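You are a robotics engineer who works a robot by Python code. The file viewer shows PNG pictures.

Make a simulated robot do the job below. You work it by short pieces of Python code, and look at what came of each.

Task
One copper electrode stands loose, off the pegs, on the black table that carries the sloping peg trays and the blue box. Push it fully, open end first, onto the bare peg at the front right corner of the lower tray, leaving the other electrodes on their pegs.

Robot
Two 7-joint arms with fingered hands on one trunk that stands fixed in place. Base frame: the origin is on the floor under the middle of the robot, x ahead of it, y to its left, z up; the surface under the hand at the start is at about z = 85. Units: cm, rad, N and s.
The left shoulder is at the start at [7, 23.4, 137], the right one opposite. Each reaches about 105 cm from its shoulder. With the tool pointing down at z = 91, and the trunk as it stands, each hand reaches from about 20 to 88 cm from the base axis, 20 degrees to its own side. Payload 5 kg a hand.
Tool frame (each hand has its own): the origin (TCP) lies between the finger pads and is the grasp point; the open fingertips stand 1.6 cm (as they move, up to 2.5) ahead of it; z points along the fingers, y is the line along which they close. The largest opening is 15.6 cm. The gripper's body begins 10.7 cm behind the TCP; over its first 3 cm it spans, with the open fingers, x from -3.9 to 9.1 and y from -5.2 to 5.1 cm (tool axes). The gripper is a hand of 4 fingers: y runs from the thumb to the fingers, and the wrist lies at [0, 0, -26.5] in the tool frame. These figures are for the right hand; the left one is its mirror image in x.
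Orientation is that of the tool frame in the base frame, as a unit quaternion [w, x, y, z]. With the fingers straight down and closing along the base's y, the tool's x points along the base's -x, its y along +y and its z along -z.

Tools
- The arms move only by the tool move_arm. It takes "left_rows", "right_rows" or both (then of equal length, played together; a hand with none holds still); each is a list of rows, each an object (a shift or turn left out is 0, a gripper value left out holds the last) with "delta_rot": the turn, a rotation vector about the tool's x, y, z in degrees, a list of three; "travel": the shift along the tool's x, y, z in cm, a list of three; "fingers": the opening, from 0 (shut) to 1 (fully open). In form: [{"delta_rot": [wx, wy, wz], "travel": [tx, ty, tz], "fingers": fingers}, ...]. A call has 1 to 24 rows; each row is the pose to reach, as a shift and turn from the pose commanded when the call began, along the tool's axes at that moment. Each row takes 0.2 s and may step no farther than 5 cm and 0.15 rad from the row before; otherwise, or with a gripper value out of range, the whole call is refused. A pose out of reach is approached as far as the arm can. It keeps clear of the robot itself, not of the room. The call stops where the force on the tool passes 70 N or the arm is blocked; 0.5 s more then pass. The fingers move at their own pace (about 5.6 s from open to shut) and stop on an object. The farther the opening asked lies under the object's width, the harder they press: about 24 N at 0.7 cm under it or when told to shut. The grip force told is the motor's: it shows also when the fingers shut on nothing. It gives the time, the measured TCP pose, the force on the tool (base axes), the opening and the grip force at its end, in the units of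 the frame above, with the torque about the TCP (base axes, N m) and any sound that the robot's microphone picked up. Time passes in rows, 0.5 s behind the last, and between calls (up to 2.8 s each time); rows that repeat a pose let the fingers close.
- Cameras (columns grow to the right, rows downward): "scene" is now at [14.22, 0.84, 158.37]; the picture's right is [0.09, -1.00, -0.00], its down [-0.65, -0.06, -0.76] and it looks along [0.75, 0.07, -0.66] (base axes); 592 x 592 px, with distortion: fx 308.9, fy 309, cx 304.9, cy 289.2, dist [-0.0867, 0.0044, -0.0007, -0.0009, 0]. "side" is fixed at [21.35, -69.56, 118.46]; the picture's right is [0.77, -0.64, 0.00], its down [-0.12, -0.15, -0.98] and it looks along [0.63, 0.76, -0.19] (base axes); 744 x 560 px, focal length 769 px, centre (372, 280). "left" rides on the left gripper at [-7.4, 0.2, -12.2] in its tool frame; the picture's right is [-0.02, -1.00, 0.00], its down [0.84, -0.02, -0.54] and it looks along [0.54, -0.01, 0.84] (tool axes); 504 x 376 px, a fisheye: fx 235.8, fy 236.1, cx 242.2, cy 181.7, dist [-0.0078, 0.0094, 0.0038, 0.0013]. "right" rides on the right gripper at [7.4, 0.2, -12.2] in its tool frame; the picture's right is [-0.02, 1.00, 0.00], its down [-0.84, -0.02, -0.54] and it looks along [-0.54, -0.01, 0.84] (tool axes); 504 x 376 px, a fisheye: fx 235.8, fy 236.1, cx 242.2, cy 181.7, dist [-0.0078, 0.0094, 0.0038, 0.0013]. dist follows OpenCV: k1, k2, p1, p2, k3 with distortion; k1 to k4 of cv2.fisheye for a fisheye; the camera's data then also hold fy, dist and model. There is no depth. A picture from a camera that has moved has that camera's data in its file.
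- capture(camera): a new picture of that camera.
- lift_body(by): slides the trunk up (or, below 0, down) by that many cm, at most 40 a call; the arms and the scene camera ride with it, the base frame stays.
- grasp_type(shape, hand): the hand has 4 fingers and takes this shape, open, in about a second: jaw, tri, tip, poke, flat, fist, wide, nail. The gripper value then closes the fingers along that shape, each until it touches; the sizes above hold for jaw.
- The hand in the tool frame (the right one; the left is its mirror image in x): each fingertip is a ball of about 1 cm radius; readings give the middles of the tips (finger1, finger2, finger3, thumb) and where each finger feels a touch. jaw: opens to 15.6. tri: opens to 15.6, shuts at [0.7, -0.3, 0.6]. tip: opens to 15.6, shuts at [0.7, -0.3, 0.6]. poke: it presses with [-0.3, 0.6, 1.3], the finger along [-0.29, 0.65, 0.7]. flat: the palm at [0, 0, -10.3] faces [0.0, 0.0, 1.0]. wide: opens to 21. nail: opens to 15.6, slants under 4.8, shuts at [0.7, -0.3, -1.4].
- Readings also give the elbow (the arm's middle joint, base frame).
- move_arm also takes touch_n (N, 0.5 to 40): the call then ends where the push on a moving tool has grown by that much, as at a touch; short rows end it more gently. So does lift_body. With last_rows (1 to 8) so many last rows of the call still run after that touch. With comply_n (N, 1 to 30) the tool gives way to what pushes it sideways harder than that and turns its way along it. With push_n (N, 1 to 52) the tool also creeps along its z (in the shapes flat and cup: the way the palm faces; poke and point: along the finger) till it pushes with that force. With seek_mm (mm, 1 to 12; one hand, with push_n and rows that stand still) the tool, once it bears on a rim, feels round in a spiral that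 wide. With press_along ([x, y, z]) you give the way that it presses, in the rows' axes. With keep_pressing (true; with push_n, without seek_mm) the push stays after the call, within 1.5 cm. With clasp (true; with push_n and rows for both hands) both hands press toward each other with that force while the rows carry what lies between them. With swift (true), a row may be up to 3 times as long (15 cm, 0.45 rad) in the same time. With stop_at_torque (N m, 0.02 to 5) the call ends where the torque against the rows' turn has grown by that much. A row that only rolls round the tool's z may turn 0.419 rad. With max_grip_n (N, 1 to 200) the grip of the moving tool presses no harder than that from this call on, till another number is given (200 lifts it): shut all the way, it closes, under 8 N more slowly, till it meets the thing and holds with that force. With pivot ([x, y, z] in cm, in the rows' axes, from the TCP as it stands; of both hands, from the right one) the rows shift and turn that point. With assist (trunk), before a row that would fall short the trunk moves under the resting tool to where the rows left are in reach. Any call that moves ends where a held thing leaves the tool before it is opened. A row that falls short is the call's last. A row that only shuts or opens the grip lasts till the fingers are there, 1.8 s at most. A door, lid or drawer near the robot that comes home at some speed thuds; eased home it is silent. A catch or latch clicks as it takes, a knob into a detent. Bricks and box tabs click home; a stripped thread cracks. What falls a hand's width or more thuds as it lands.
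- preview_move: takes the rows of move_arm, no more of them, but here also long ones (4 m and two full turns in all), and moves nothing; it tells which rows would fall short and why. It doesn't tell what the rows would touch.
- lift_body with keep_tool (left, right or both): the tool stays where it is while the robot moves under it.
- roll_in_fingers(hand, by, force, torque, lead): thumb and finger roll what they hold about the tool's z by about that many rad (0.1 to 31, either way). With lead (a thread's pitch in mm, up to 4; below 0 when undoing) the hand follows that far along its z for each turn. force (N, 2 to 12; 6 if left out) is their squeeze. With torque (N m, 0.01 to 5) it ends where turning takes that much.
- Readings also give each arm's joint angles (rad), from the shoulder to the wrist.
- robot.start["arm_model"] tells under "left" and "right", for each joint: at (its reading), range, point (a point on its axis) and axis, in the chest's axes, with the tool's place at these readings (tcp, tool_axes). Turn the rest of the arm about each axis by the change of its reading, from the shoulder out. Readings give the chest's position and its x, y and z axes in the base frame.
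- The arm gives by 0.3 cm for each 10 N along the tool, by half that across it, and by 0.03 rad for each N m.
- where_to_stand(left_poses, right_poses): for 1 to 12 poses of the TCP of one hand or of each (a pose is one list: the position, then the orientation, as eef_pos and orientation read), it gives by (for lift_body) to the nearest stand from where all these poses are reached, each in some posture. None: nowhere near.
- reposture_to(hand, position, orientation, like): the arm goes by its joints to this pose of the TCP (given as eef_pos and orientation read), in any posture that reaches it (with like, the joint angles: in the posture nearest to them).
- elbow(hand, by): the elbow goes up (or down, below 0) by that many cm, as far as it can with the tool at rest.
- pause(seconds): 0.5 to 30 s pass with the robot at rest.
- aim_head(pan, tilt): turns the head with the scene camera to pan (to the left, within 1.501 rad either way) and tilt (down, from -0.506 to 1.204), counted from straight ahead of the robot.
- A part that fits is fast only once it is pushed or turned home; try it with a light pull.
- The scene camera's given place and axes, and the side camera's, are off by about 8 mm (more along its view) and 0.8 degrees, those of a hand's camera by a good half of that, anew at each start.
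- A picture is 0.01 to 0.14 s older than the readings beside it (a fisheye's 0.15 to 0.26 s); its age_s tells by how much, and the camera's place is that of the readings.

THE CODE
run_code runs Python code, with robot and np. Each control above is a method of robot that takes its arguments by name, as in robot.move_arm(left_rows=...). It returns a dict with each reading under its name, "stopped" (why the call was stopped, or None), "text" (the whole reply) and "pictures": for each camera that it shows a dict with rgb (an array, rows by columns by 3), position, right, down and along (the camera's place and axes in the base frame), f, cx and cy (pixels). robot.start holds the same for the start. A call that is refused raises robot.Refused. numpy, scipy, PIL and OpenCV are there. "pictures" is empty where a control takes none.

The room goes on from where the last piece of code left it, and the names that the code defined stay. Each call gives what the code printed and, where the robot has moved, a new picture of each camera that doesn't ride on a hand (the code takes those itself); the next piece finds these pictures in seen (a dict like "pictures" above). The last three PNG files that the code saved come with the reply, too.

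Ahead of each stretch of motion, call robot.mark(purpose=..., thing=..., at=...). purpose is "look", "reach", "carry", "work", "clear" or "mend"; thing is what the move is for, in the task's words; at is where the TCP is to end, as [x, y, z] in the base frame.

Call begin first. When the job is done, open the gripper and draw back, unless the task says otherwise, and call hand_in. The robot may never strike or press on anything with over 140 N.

Request:
begin()

```text
The code runs in /workdir/runs/start0.
time: 0.0
left_eef_pos: [51.2, 15.37, 119.01]
left_orientation: [0.0, 0.0, 1.0, 0.0]
left_ft_force: [0.2, 0.6, 0.9]
left_moment: [-0.01, -0.01, 0.01]
left_opening: 15.61
left_gripper_force: 0.0
left_shape: jaw
left_fingertips: [[-2.21, 8.72, 0.57], [2.13, 8.85, 0.58], [2.22, -8.8, 0.55], [-2.21, -8.84, 0.6]]
left_joint angles: [1.367, 0.942, -1.143, 1.904, -1.6, 1.857, -0.637]
left_elbow: [29.88, 50.08, 133.78]
right_eef_pos: [61.39, -37.16, 113.95]
right_orientation: [0.0, -0.001, 1.0, -0.001]
right_ft_force: [1.3, -0.9, 0.2]
right_moment: [-0.01, 0.0, -0.03]
right_opening: 15.58
right_gripper_force: 0.0
right_shape: jaw
right_fingertips: [[2.17, 8.64, 0.61], [-2.19, 8.65, 0.64], [-2.14, -8.63, 0.61], [2.2, -8.73, 0.56]]
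right_joint angles: [1.045, 1.105, -0.808, 1.55, -1.813, 1.843, 1.895]
right_elbow: [23.63, -53.52, 129.96]
trunk travel left (down, up): [-75.5, 18.5]
chest position: [-0.07, -0.11, 136.95]
chest axes: [[1.0, 0.0004, -0.0002], [-0.0004, 1.0, 0.0001], [0.0002, -0.0001, 1.0]]
head pan, tilt: [0.091, 0.714]
at 0 s; pictures: scene, side
```

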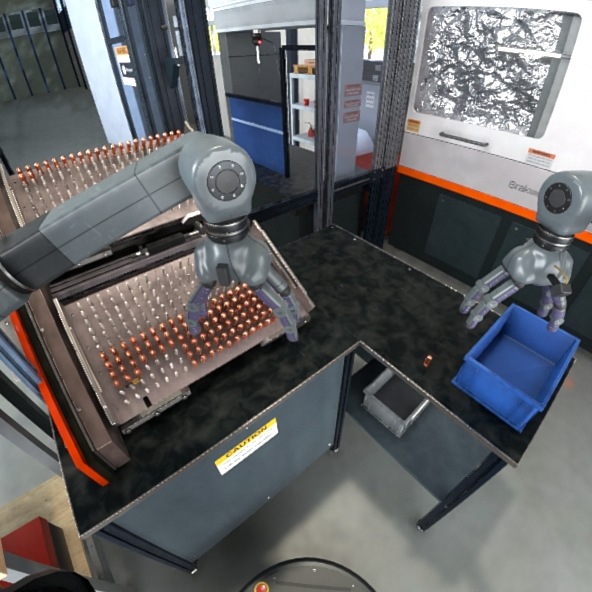

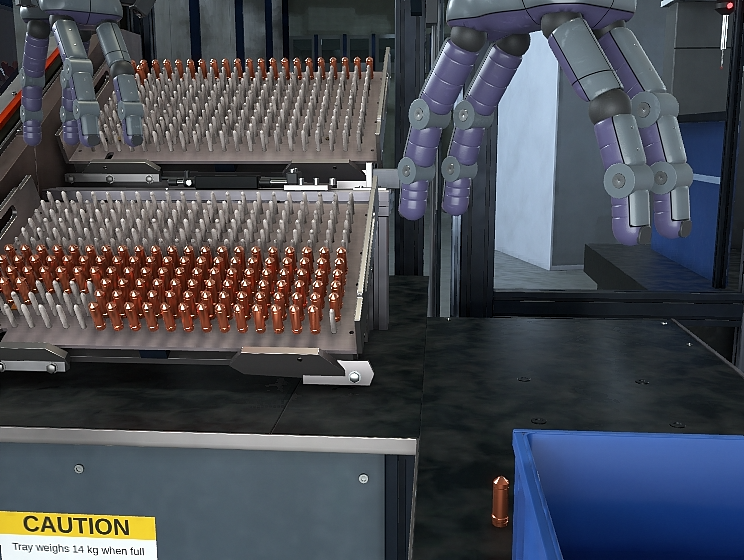

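```python
import cv2, json
from PIL import Image
print(robot.start.keys())
print(robot.start["arm_model"])
P={}
for c in ["scene","side","left","right"]:
    r=robot.capture(camera=c)
    P[c]=r["pictures"][c]
    print(c,{k:v for k,v in P[c].items() if k!='rgb'})
def crop(p,x0,y0,x1,y1,s,name):
    im=p['rgb'][y0:y1,x0:x1]
    im=cv2.resize(np.ascontiguousarray(im),None,fx=s,fy=s,interpolation=cv2.INTER_CUBIC)
    Image.fromarray(im).save(name)
P0=P
for c in P: Image.fromarray(P[c]['rgb']).save(f"p0_{c}.png")
crop(P['side'],250,220,400,400,6,'a.png')
crop(P['right'],0,0,504,376,2,'b.png')
crop(P['left'],0,0,504,376,2,'c.png')
```

```text
dict_keys(['stopped', 'text', 'time', 'left_eef_pos', 'left_orientation', 'left_ft_force', 'left_moment', 'left_opening', 'left_gripper_force', 'left_shape', 'left_fingertips', 'left_joint angles', 'left_elbow', 'right_eef_pos', 'right_orientation', 'right_ft_force', 'right_moment', 'right_opening', 'right_gripper_force', 'right_shape', 'right_fingertips', 'right_joint angles', 'right_elbow', 'trunk travel left (down, up)', 'chest position', 'chest axes', 'head pan, tilt', 'pictures', 'arm_model'])
{'left': {'at': [1.36624, 0.94195, -1.14267, 1.90503, -1.60029, 1.85668, -0.63635], 'range': [[-1.15192, 2.96706], [-0.40143, 2.56563], [-2.56563, 2.56563], [0.03491, 2.51327], [-2.86234, 2.86234], [-2.00713, 2.00713], [-3.00197, 3.00197]], 'point': [[6.98, 15.71, 0.01], [6.98, 23.37, 0.01], [13.05, 31.89, -1.25], [29.86, 50.03, -3.35], [40.24, 41.54, 0.38], [51.2, 15.35, 8.49], [51.2, 15.35, 2.99]], 'axis': [[0.0, -1.0, 0.0001], [0.203, 0.0001, 0.9792], [-0.576, -0.8087, 0.1195], [0.1441, -0.2443, -0.9589], [-0.5712, 0.7707, -0.2822], [0.8034, 0.5954, -0.0002], [0.0, 0.0003, 1.0]], 'slides': [False, False, False, False, False, False, False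], 'tcp': [51.2, 15.34, -17.97], 'tool_axes': [[-1.0, -0.0014, 0.0], [-0.0014, 1.0, -0.0003], [0.0, -0.0003, -1.0]]}, 'right': {'at': [1.04458, 1.10462, -0.80861, 1.55038, -1.81322, 1.8422, 1.89455], 'range': [[-1.15192, 2.96706], [-0.40143, 2.56563], [-2.56563, 2.56563], [0.03491, 2.51327], [-2.86234, 2.86234], [-2.00713, 2.00713], [-3.00197, 3.00197]], 'point': [[6.98, -15.69, 0.01], [6.98, -23.35, 0.01], [11.07, -32.77, -2.37], [23.61, -53.67, -7.02], [37.17, -52.48, -4.15], [61.26, -37.23, 3.55], [61.26, -37.23, -1.95]], 'axis': [[0.0, -1.0, 0.0001], [-0.5021, -0.0001, -0.8648], [0.3887, -0.8933, -0.2256], [-0.1703, -0.3102, 0.9353], [0.9132, 0.3068, 0.2681], [-0.3184, 0.9479, -0.0003], [0.0001, -0.0003, -1.0]], 'slides': [False, False, False, False, False, False, False], 'tcp': [61.26, -37.24, -22.91], 'tool_axes': [[-1.0, -0.0003, -0.0001], [-0.0003, 1.0, -0.0003], [0.0001, -0.0003, -1.0]]}}
scene {'position': array([ 14.22,   0.84, 158.37]), 'right': array([ 9.180e-02, -9.958e-01, -1.000e-04]), 'down': array([-0.6523, -0.0601, -0.7556]), 'along': array([ 0.7524,  0.0694, -0.655 ]), 'f': 308.9, 'cx': 304.9, 'cy': 289.2, 'fy': 309.0, 'dist': array([-0.0867,  0.0044, -0.0007, -0.0009,  0.    ]), 'model': 'radial', 'age_s': 0.035}
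side {'position': array([ 21.35, -69.56, 118.46]), 'right': array([ 0.7698, -0.6383,  0.    ]), 'down': array([-0.1217, -0.1468, -0.9817]), 'along': array([ 0.6266,  0.7557, -0.1907]), 'f': 769.3, 'cx': 372.0, 'cy': 280.0, 'age_s': 0.028}
left {'position': array([ 58.55,  15.5 , 131.16]), 'right': array([ 2.510e-02, -9.997e-01, -1.000e-04]), 'down': array([-0.8385, -0.0212,  0.5444]), 'along': array([-0.5443, -0.0136, -0.8388]), 'f': 235.8, 'cx': 242.2, 'cy': 181.7, 'fy': 236.1, 'dist': array([-0.0078,  0.0094,  0.0038,  0.0013]), 'model': 'fisheye', 'age_s': 0.207}
right {'position': array([ 54.01, -37.07, 126.23]), 'right': array([0.0224, 0.9997, 0.0012]), 'down': array([ 0.8376, -0.0194,  0.546 ]), 'along': array([ 0.5458, -0.0112, -0.8378]), 'f': 235.8, 'cx': 242.2, 'cy': 181.7, 'fy': 236.1, 'dist': array([-0.0078,  0.0094,  0.0038,  0.0013]), 'model': 'fisheye', 'age_s': 0.177}
at 0 s; pictures: a.png, b.png, c.png
```

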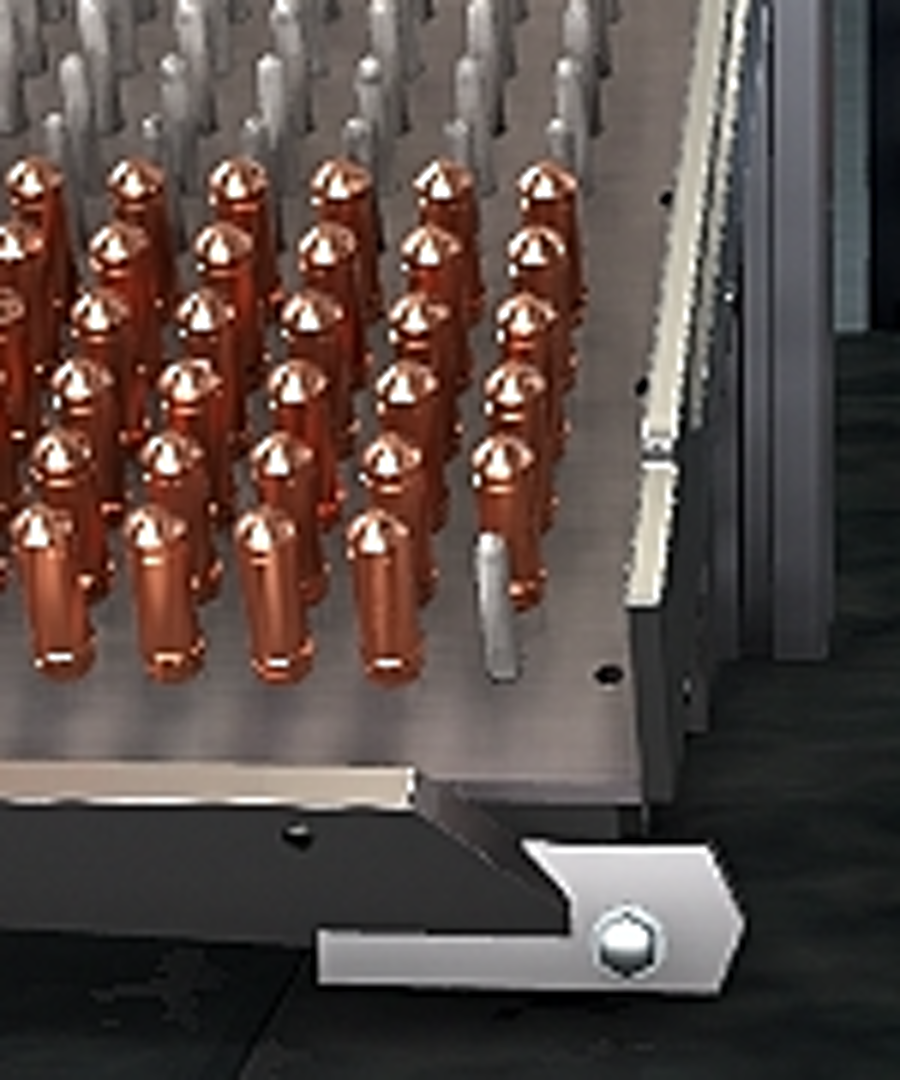

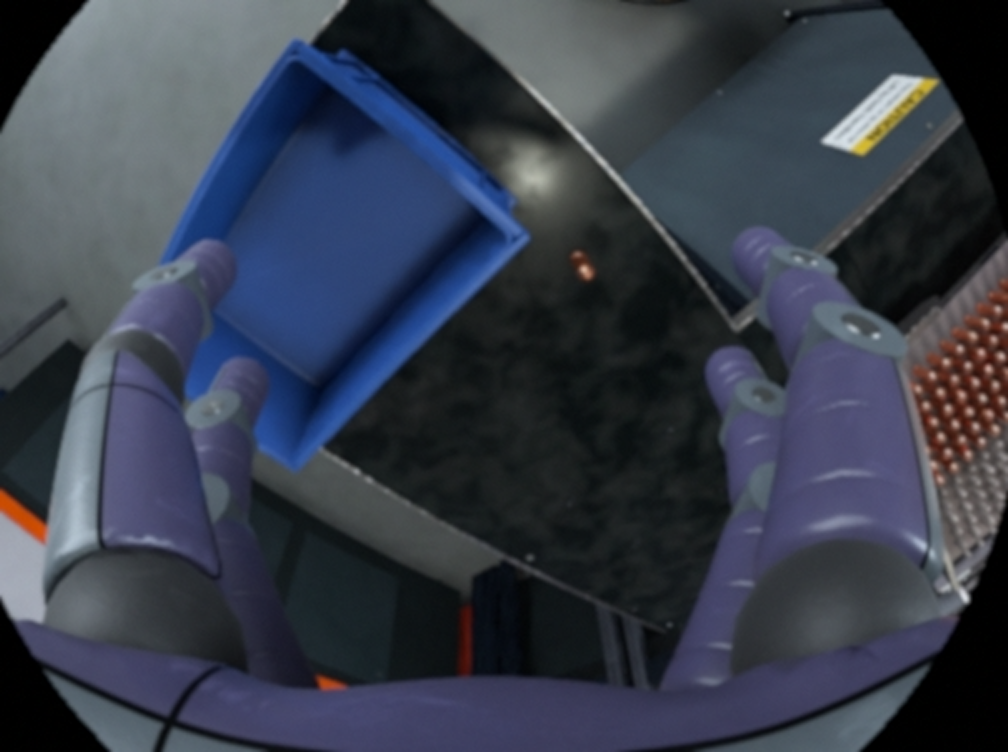

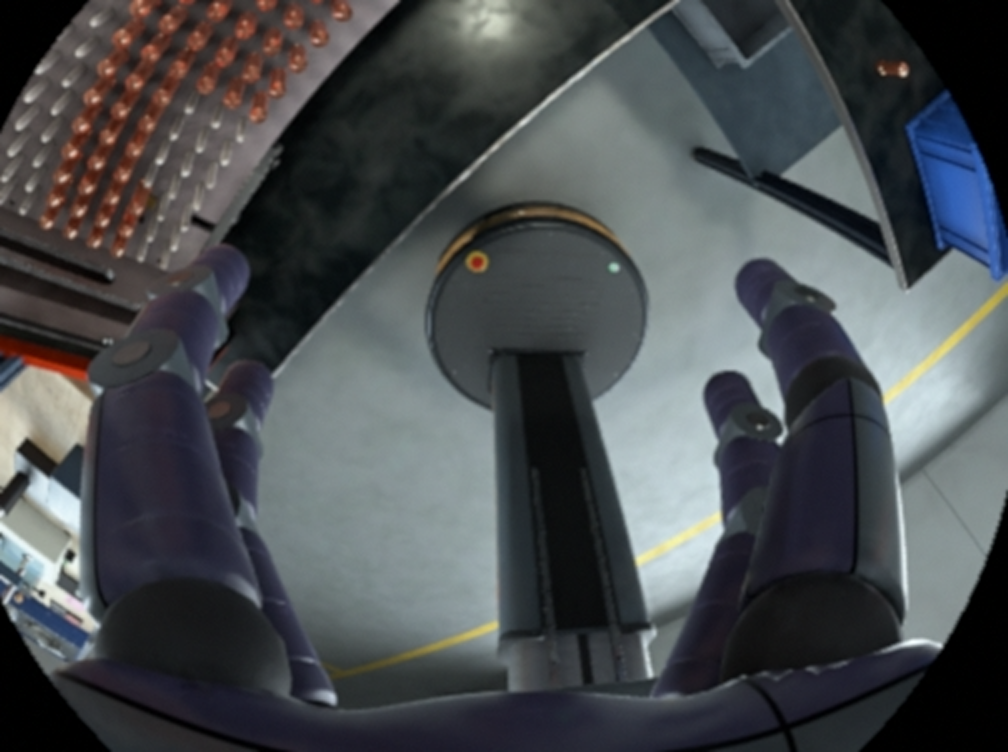

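```python
def avg(c,n=6):
    ims=[];
    for i in range(n):
        p=robot.capture(camera=c)["pictures"][c]; ims.append(p['rgb'].astype(float))
    p=dict(p); p['rgb']=np.clip(np.mean(ims,0)+0.5,0,255).astype(np.uint8); return p
def cropg(p,x0,y0,x1,y1,s,name=None,step=10,pts=None,gam=1.0):
    im=p['rgb'][y0:y1,x0:x1]
    if gam!=1: im=(255*(im/255.)**gam).astype(np.uint8)
    im=cv2.resize(np.ascontiguousarray(im),None,fx=s,fy=s,interpolation=cv2.INTER_CUBIC).copy()
    for x in range((x0+step-1)//step*step,x1,step):
        X=int((x-x0+0.5)*s); cv2.line(im,(X,0),(X,8),(0,255,0),1); cv2.putText(im,str(x),(X-12,20),0,0.4,(0,255,0),1)
    for y in range((y0+step-1)//step*step,y1,step):
        Y=int((y-y0+0.5)*s); cv2.line(im,(0,Y),(8,Y),(0,255,0),1); cv2.putText(im,str(y),(10,Y+4),0,0.4,(0,255,0),1)
    if pts is not None:
        for q in np.atleast_2d(pts):
            cv2.circle(im,(int(round((q[0]-x0+0.5)*s-0.5)),int(round((q[1]-y0+0.5)*s-0.5))),2,(0,255,255),-1)
    if name: Image.fromarray(im).save(name)
    return im
def ray(p,u,v):
    K=np.array([[p['f'],0,p['cx']],[0,p.get('fy',p['f']),p['cy']],[0,0,1]])
    pt=np.array([[[u,v]]],float)
    if p.get('model')=='fisheye':
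        x=(u-p['cx'])/p['f']; y=(v-p['cy'])/p['fy']; td=np.hypot(x,y); k=p['dist']; t=td
        for i in range(30): t=td/(1+k[0]*t**2+k[1]*t**4+k[2]*t**6+k[3]*t**8)
        d=np.array([np.sin(t)*x/td,np.sin(t)*y/td,np.cos(t)])
    elif p.get('model')=='radial':
        x,y=cv2.undistortPointsIter(pt,K,np.array(p['dist']),None,None,(3,100,1e-9))[0,0]; d=np.array([x,y,1])
    else: d=np.array([(u-p['cx'])/p['f'],(v-p['cy'])/p['f'],1])
    d=d[0]*p['right']+d[1]*p['down']+d[2]*p['along']
    return np.array(p['position']),d/np.linalg.norm(d)
def proj(p,X):
    X=np.atleast_2d(X)-p['position']; c=np.stack([X@p['right'],X@p['down'],X@p['along']],1)
    if p.get('model')=='fisheye':
        r=np.hypot(c[:,0],c[:,1])+1e-12; t=np.arctan2(r,c[:,2]); k=p['dist']; td=t*(1+k[0]*t**2+k[1]*t**4+k[2]*t**6+k[3]*t**8)
        x=td*c[:,0]/r; y=td*c[:,1]/r
    else:
        x=c[:,0]/c[:,2]; y=c[:,1]/c[:,2]
        if p.get('model')=='radial':
            k1,k2,p1,p2,k3=p['dist']; r2=x*x+y*y; f=1+k1*r2+k2*r2**2+k3*r2**3
            x,y=x*f+2*p1*x*y+p2*(r2+2*x*x), y*f+p1*(r2+2*y*y)+2*p2*x*y
    return np.stack([p['cx']+p['f']*x,p['cy']+p.get('fy',p['f'])*y],1)
def tri(rays):
    A=np.zeros((3,3));b=np.zeros(3)
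    for o,d in rays:
        M=np.eye(3)-np.outer(d,d);A+=M;b+=M@o
    X=np.linalg.solve(A,b)
    return X,[round(float(np.linalg.norm(np.cross(X-o,d))),2) for o,d in rays]
def onz(r,z): o,d=r; return o+d*(z-o[2])/d[2]
P0={c:avg(c) for c in P}
a=cropg(P0['side'],470,470,530,535,8); b=cropg(P0['scene'],400,330,460,395,8); c=cropg(P0['right'],260,100,320,165,8); d=cropg(P0['left'],415,5,475,70,8)
Image.fromarray(np.vstack([np.hstack([a,b]),np.hstack([c,d])])).save('a.png')
cropg(P0['scene'],170,220,330,380,6,'b.png')
cropg(P0['side'],0,160,400,420,3,'c.png',step=20)
```

```text
at 0 s; pictures: a.png, b.png, c.png
```

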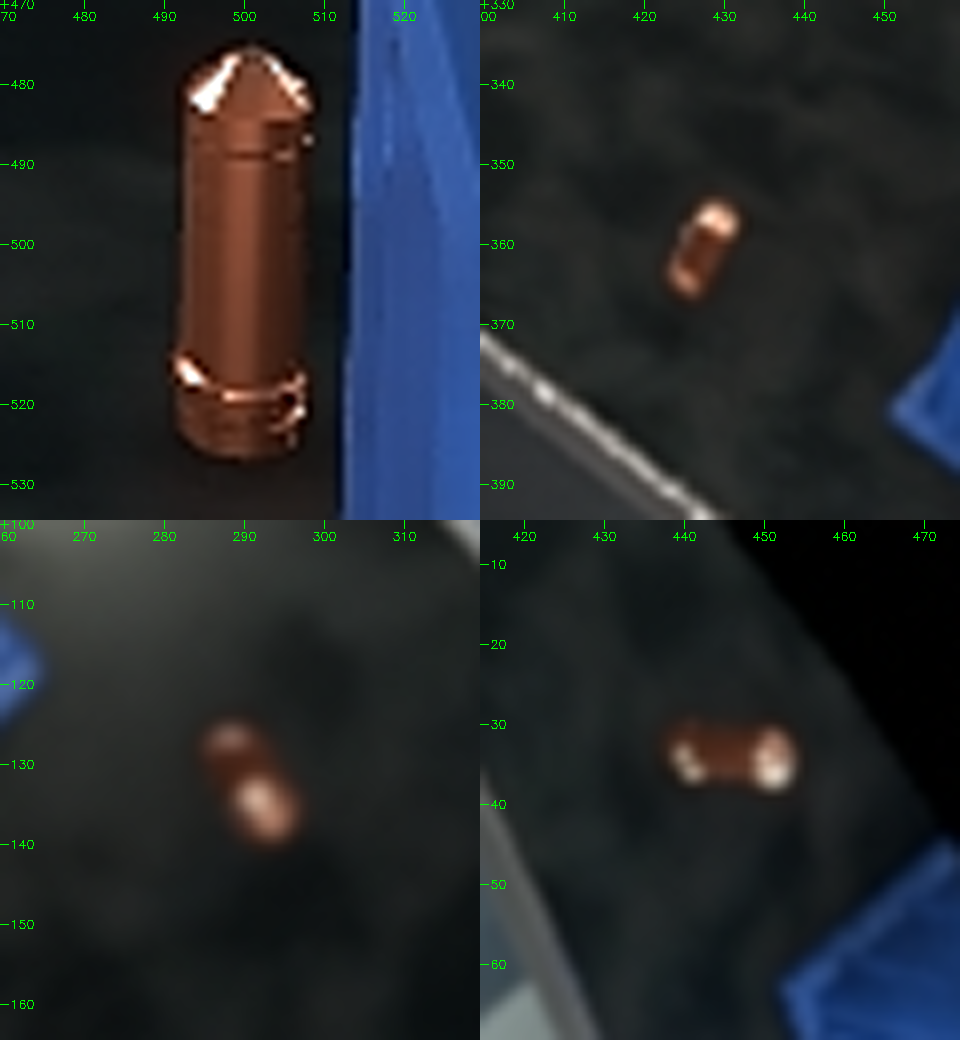

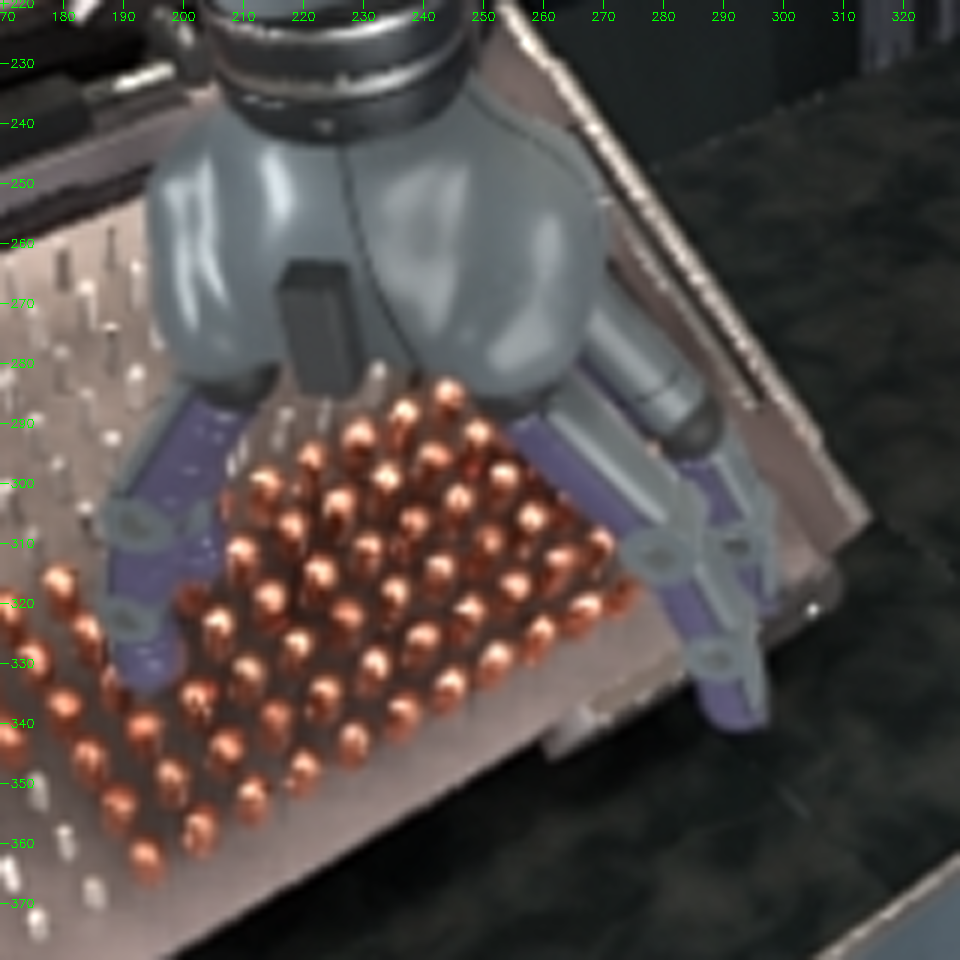

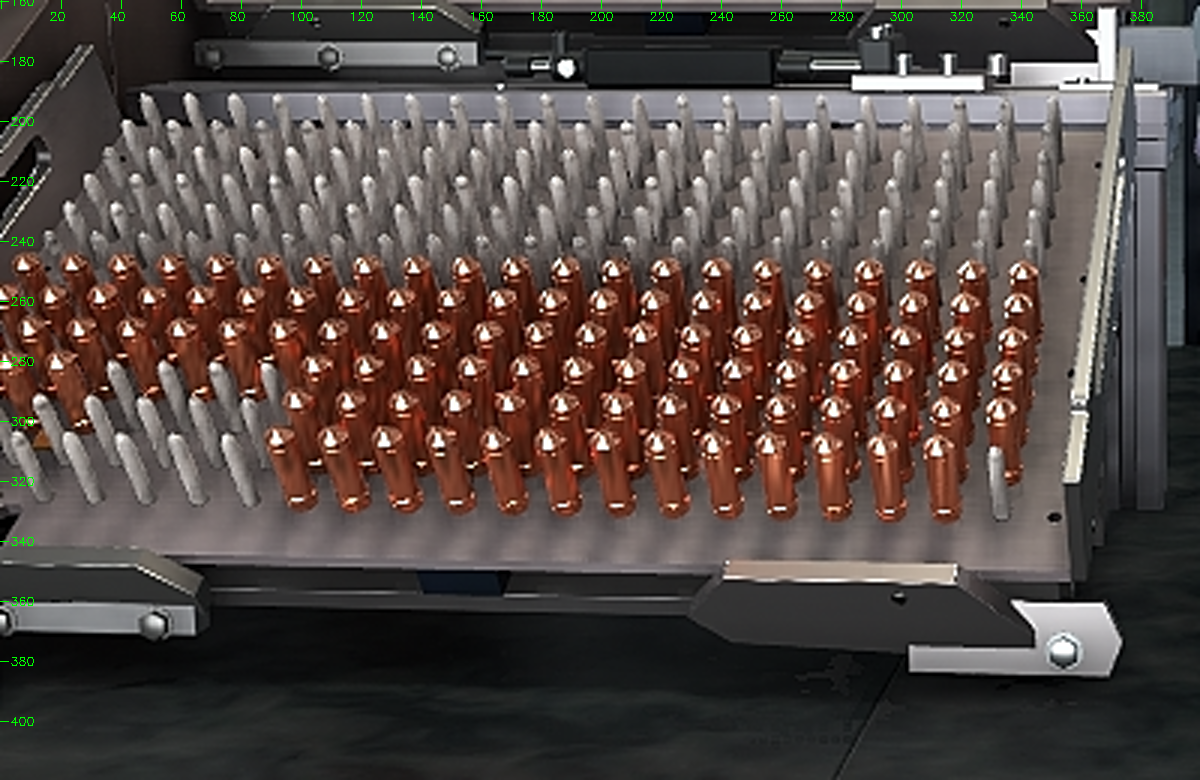

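```python
np.set_printoptions(precision=3,suppress=True)
def T(**k): return tri([ray(P0[c],*uv) for c,uv in k.items()])
print('top',T(side=(500.7,476.2),scene=(429.5,356.2),right=(293.5,136.5),left=(452.5,34.3)))
print('top',T(side=(500.7,476.2),right=(293.5,136.5)))
print('base',T(side=(499.2,523),scene=(425.3,364.3),right=(288.2,128),left=(440,33.5)))
print('r0c0',T(side=(91.5,304),scene=(193.5,362.5)))
print('r0c9',T(side=(256.5,307),scene=(267,320.5)))
print('r5c9',T(side=(272,248),scene=(244.3,285)))
cropg(P0['left'],0,0,210,150,6,'a.png')
cropg(P0['right'],400,100,504,300,6,'b.png')
cropg(P0['scene'],40,230,330,460,4,'c.png',step=20)
```

```text
top (array([ 69.328, -28.905,  89.126]), [0.13, 0.6, 0.38, 0.62])
top (array([ 69.334, -28.736,  89.113]), [0.24, 0.24])
base (array([ 69.368, -28.985,  84.88 ]), [0.06, 0.37, 0.32, 0.58])
r0c0 (array([56.633, 32.398, 95.443]), [0.19, 0.19])
r0c9 (array([72.778, 16.804, 95.319]), [0.31, 0.31])
r5c9 (array([ 80.1  ,  24.251, 101.624]), [0.32, 0.32])
at 0 s; pictures: a.png, b.png, c.png
```

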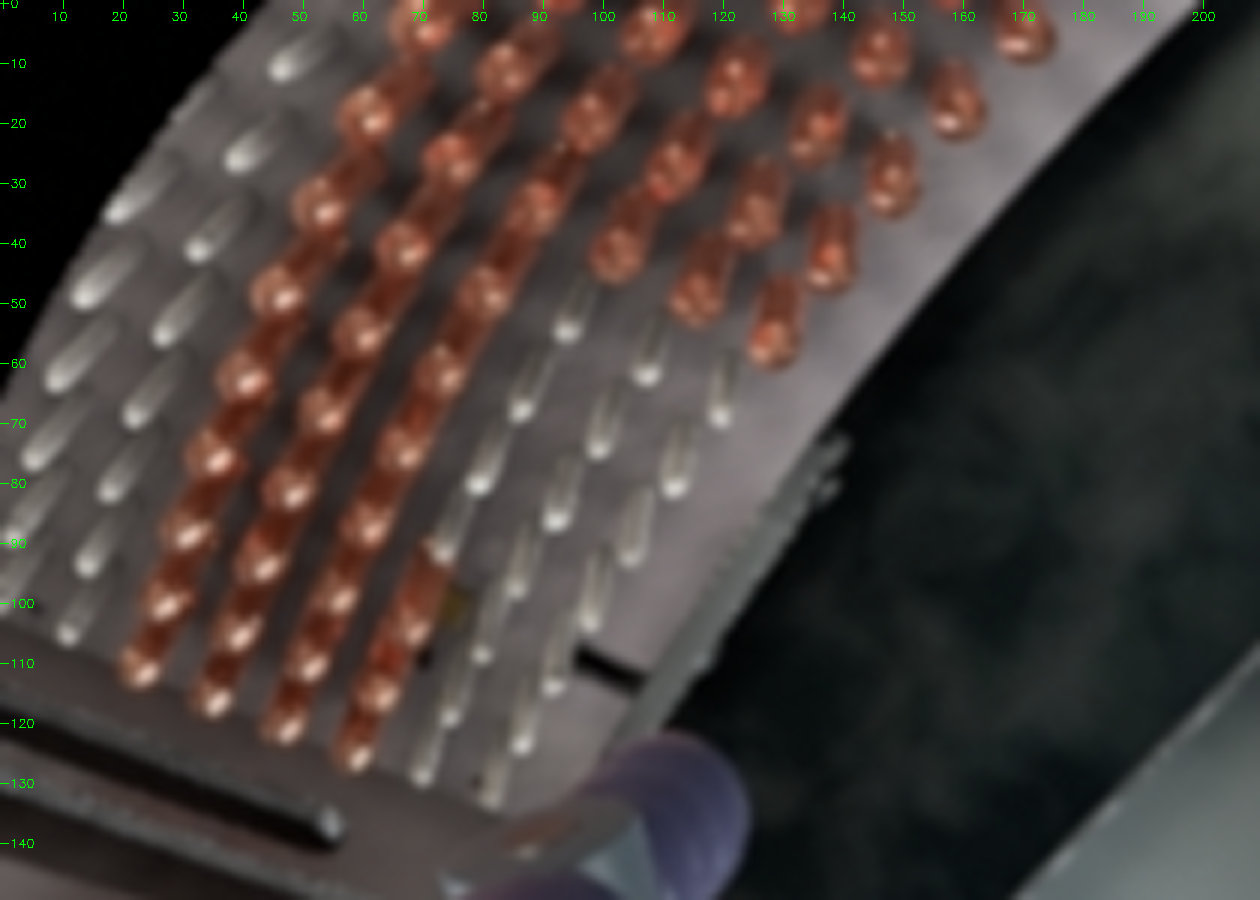

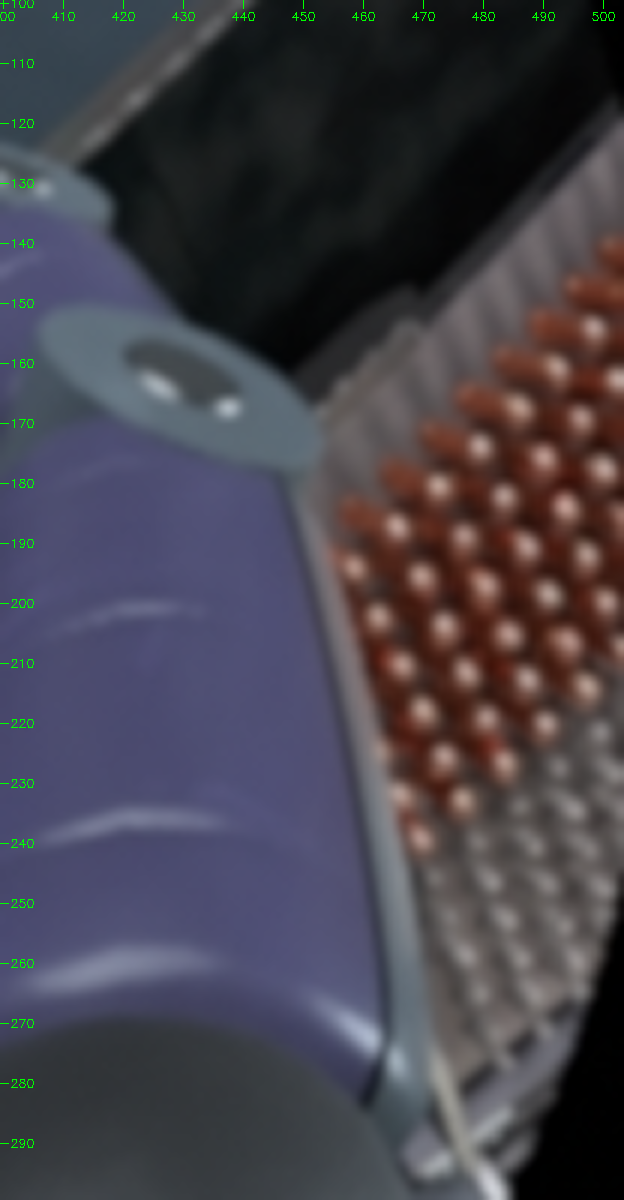

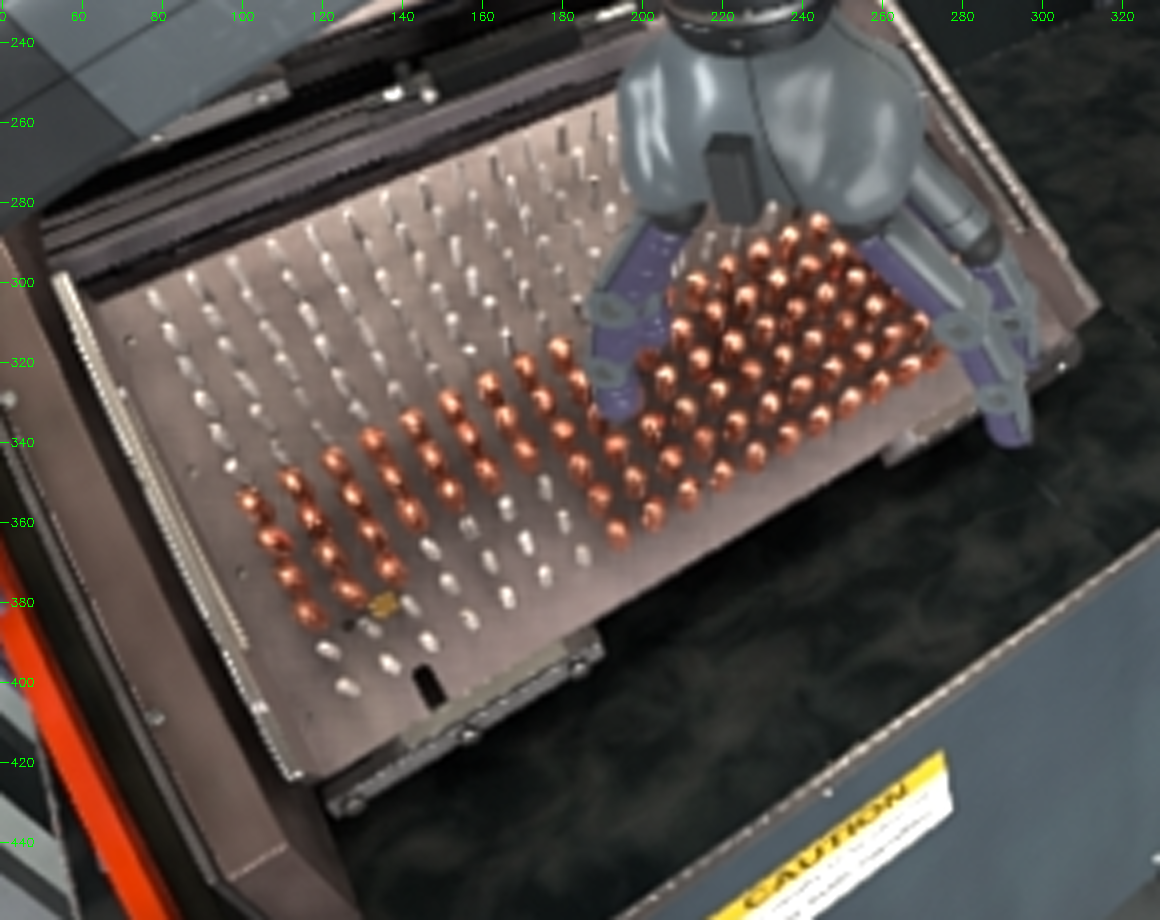

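```python
cropg(P0['side'],270,235,385,390,8,'a.png')
cropg(P0['scene'],410,290,592,450,6,'b.png')
cropg(P0['right'],70,0,390,260,4,'c.png',step=20)
```

```text
at 0 s; pictures: a.png, b.png, c.png
```

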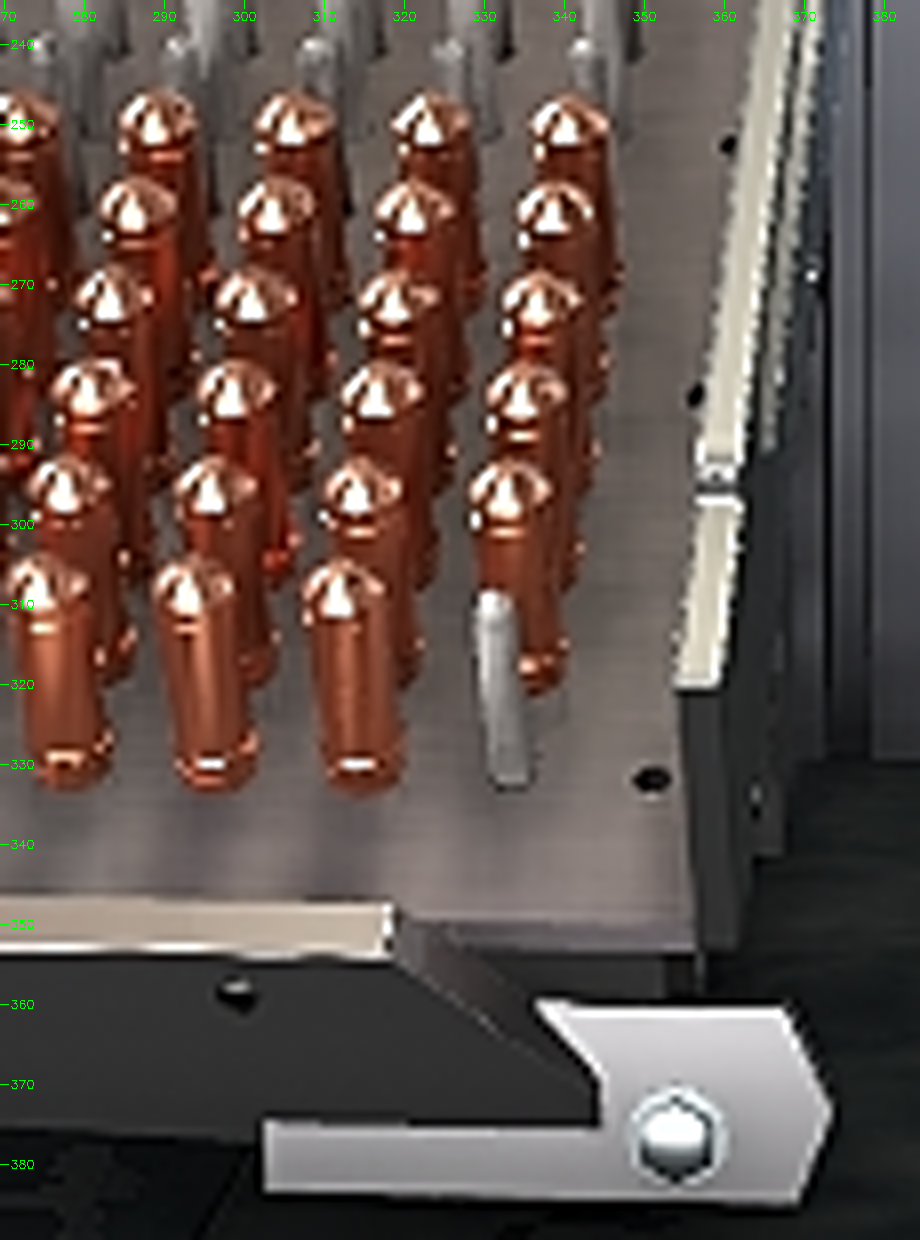

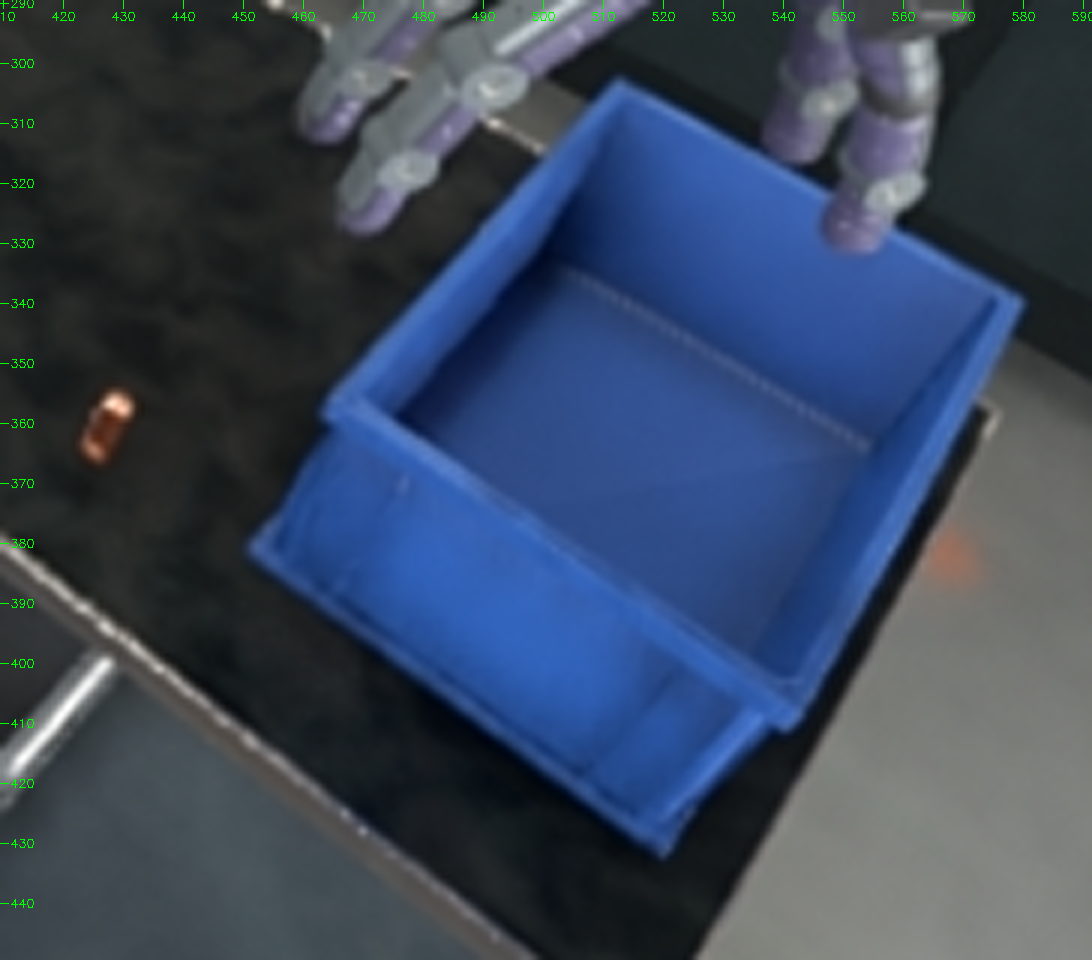

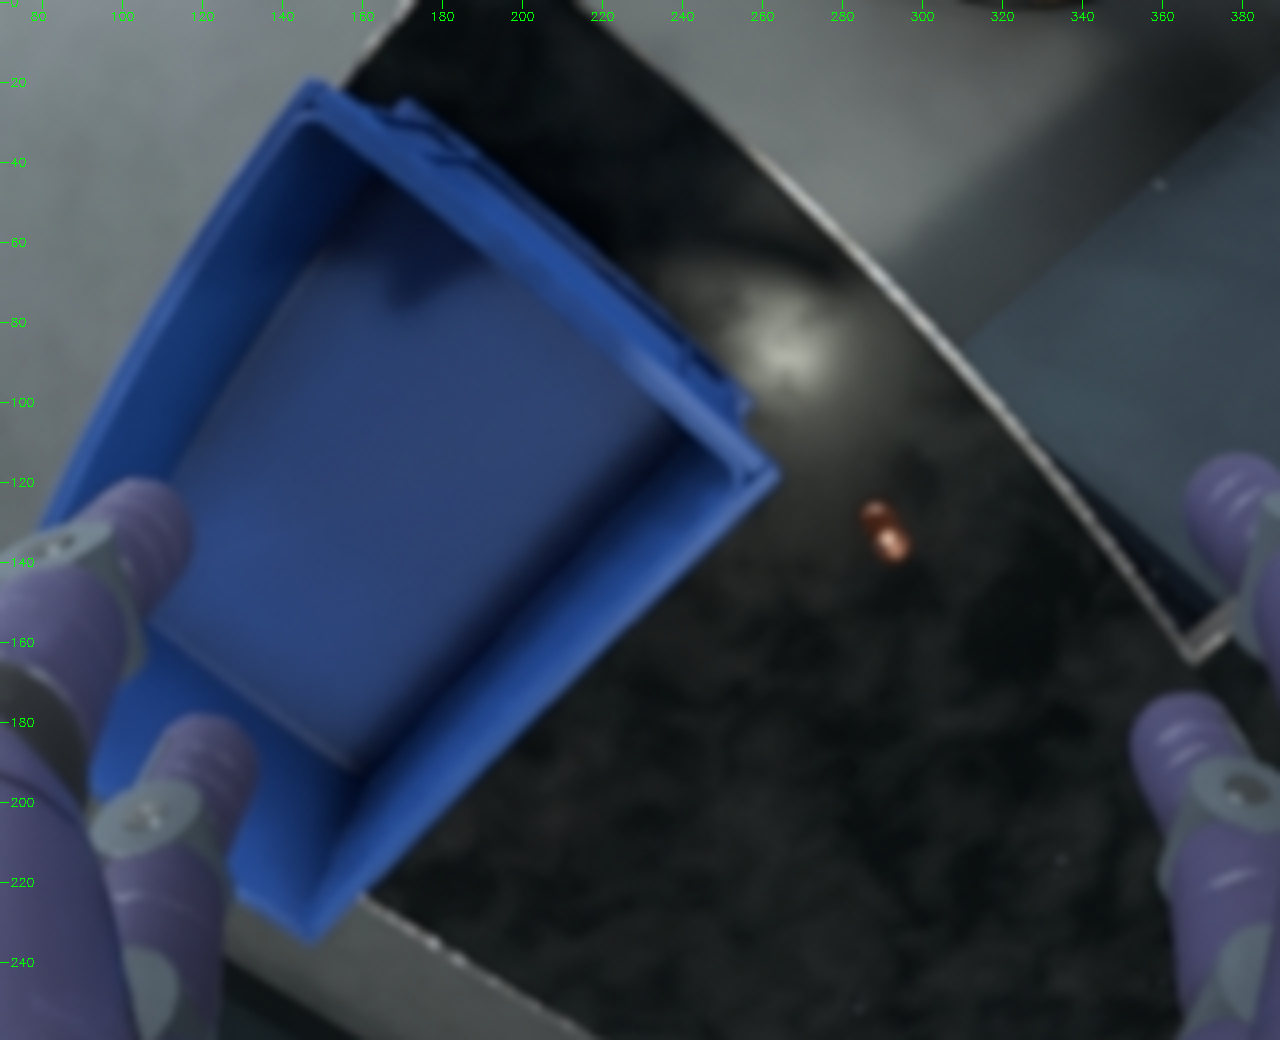

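```python
from scipy.spatial.transform import Rotation as Rot
from scipy.optimize import least_squares
def q2R(q): return Rot.from_quat([q[1],q[2],q[3],q[0]]).as_matrix()
def R2q(R): q=Rot.from_matrix(R).as_quat(); return [float(q[3]),*map(float,q[:3])]
S0=robot.start
def tips(S,h): return np.array(S[h+'_eef_pos'])+np.array(S[h+'_fingertips'])@q2R(S[h+'_orientation']).T
print('box top corner',T(side=(513,430),scene=(463,357.5),right=(264.5,118)))
print('box far corner',T(scene=(512.5,302),right=(147,236)))
print('box near corner',T(scene=(541.5,411.5),right=(147,18)))
print('box foot corner',T(scene=(450.5,381),right=(258.5,100)))
print('table corner',T(side=(417.5,439),scene=(359,341),right=(367.5,165)))
tp=np.vstack([tips(S0,'right'),tips(S0,'left')])
for c in P0: print(c,proj(P0[c],tp).round(1).tolist())
a=cropg(P0['side'],385,170,485,250,5,pts=proj(P0['side'],tp));b=cropg(P0['side'],600,180,700,260,5,pts=proj(P0['side'],tp))
c=cropg(P0['side'],10,90,110,170,5,pts=proj(P0['side'],tp));d=cropg(P0['side'],80,90,180,170,5,pts=proj(P0['side'],tp))
Image.fromarray(np.vstack([np.hstack([a,b]),np.hstack([c,d])])).save('a.png')
a=cropg(P0['right'],70,105,150,215,7,pts=proj(P0['right'],tp));b=cropg(P0['right'],335,105,415,215,7,pts=proj(P0['right'],tp))
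Image.fromarray(np.hstack([a,b])).save('b.png')
a=cropg(P0['scene'],450,290,580,345,8,pts=proj(P0['scene'],tp));b=cropg(P0['scene'],180,295,310,350,8,pts=proj(P0['scene'],tp))
Image.fromarray(np.vstack([a,b])).save('c.png')
```

```text
box top corner (array([ 63.53 , -34.505,  96.414]), [0.44, 0.37, 0.19])
box far corner (array([ 85.442, -56.251,  96.38 ]), [0.13, 0.13])
box near corner (array([ 49.131, -48.755,  96.174]), [0.04, 0.04])
box foot corner (array([ 63.407, -34.549,  85.667]), [0.23, 0.23])
table corner (array([ 77.024, -10.049,  84.496]), [0.23, 0.49, 0.47])
scene [[468.4, 320.8], [462.2, 306.1], [539.2, 310.4], [549.1, 324.9], [200.4, 306.3], [191.4, 323.3], [290.2, 331.0], [293.5, 312.8]]
side [[412.7, 202.8], [454.8, 199.8], [665.4, 218.7], [625.7, 223.6], [74.9, 130.7], [36.2, 130.8], [91.1, 130.6], [135.2, 131.1]]
left [[538.6, 118.8], [548.2, 91.4], [576.1, 113.2], [567.2, 134.4], [107.5, 138.4], [120.4, 193.1], [359.2, 199.2], [376.7, 144.5]]
right [[374.4, 137.8], [360.3, 192.1], [127.7, 196.9], [109.6, 144.0], [624.0, 144.5], [637.4, 119.7], [623.9, 100.0], [607.0, 134.6]]
at 0 s; pictures: a.png, b.png, c.png
```

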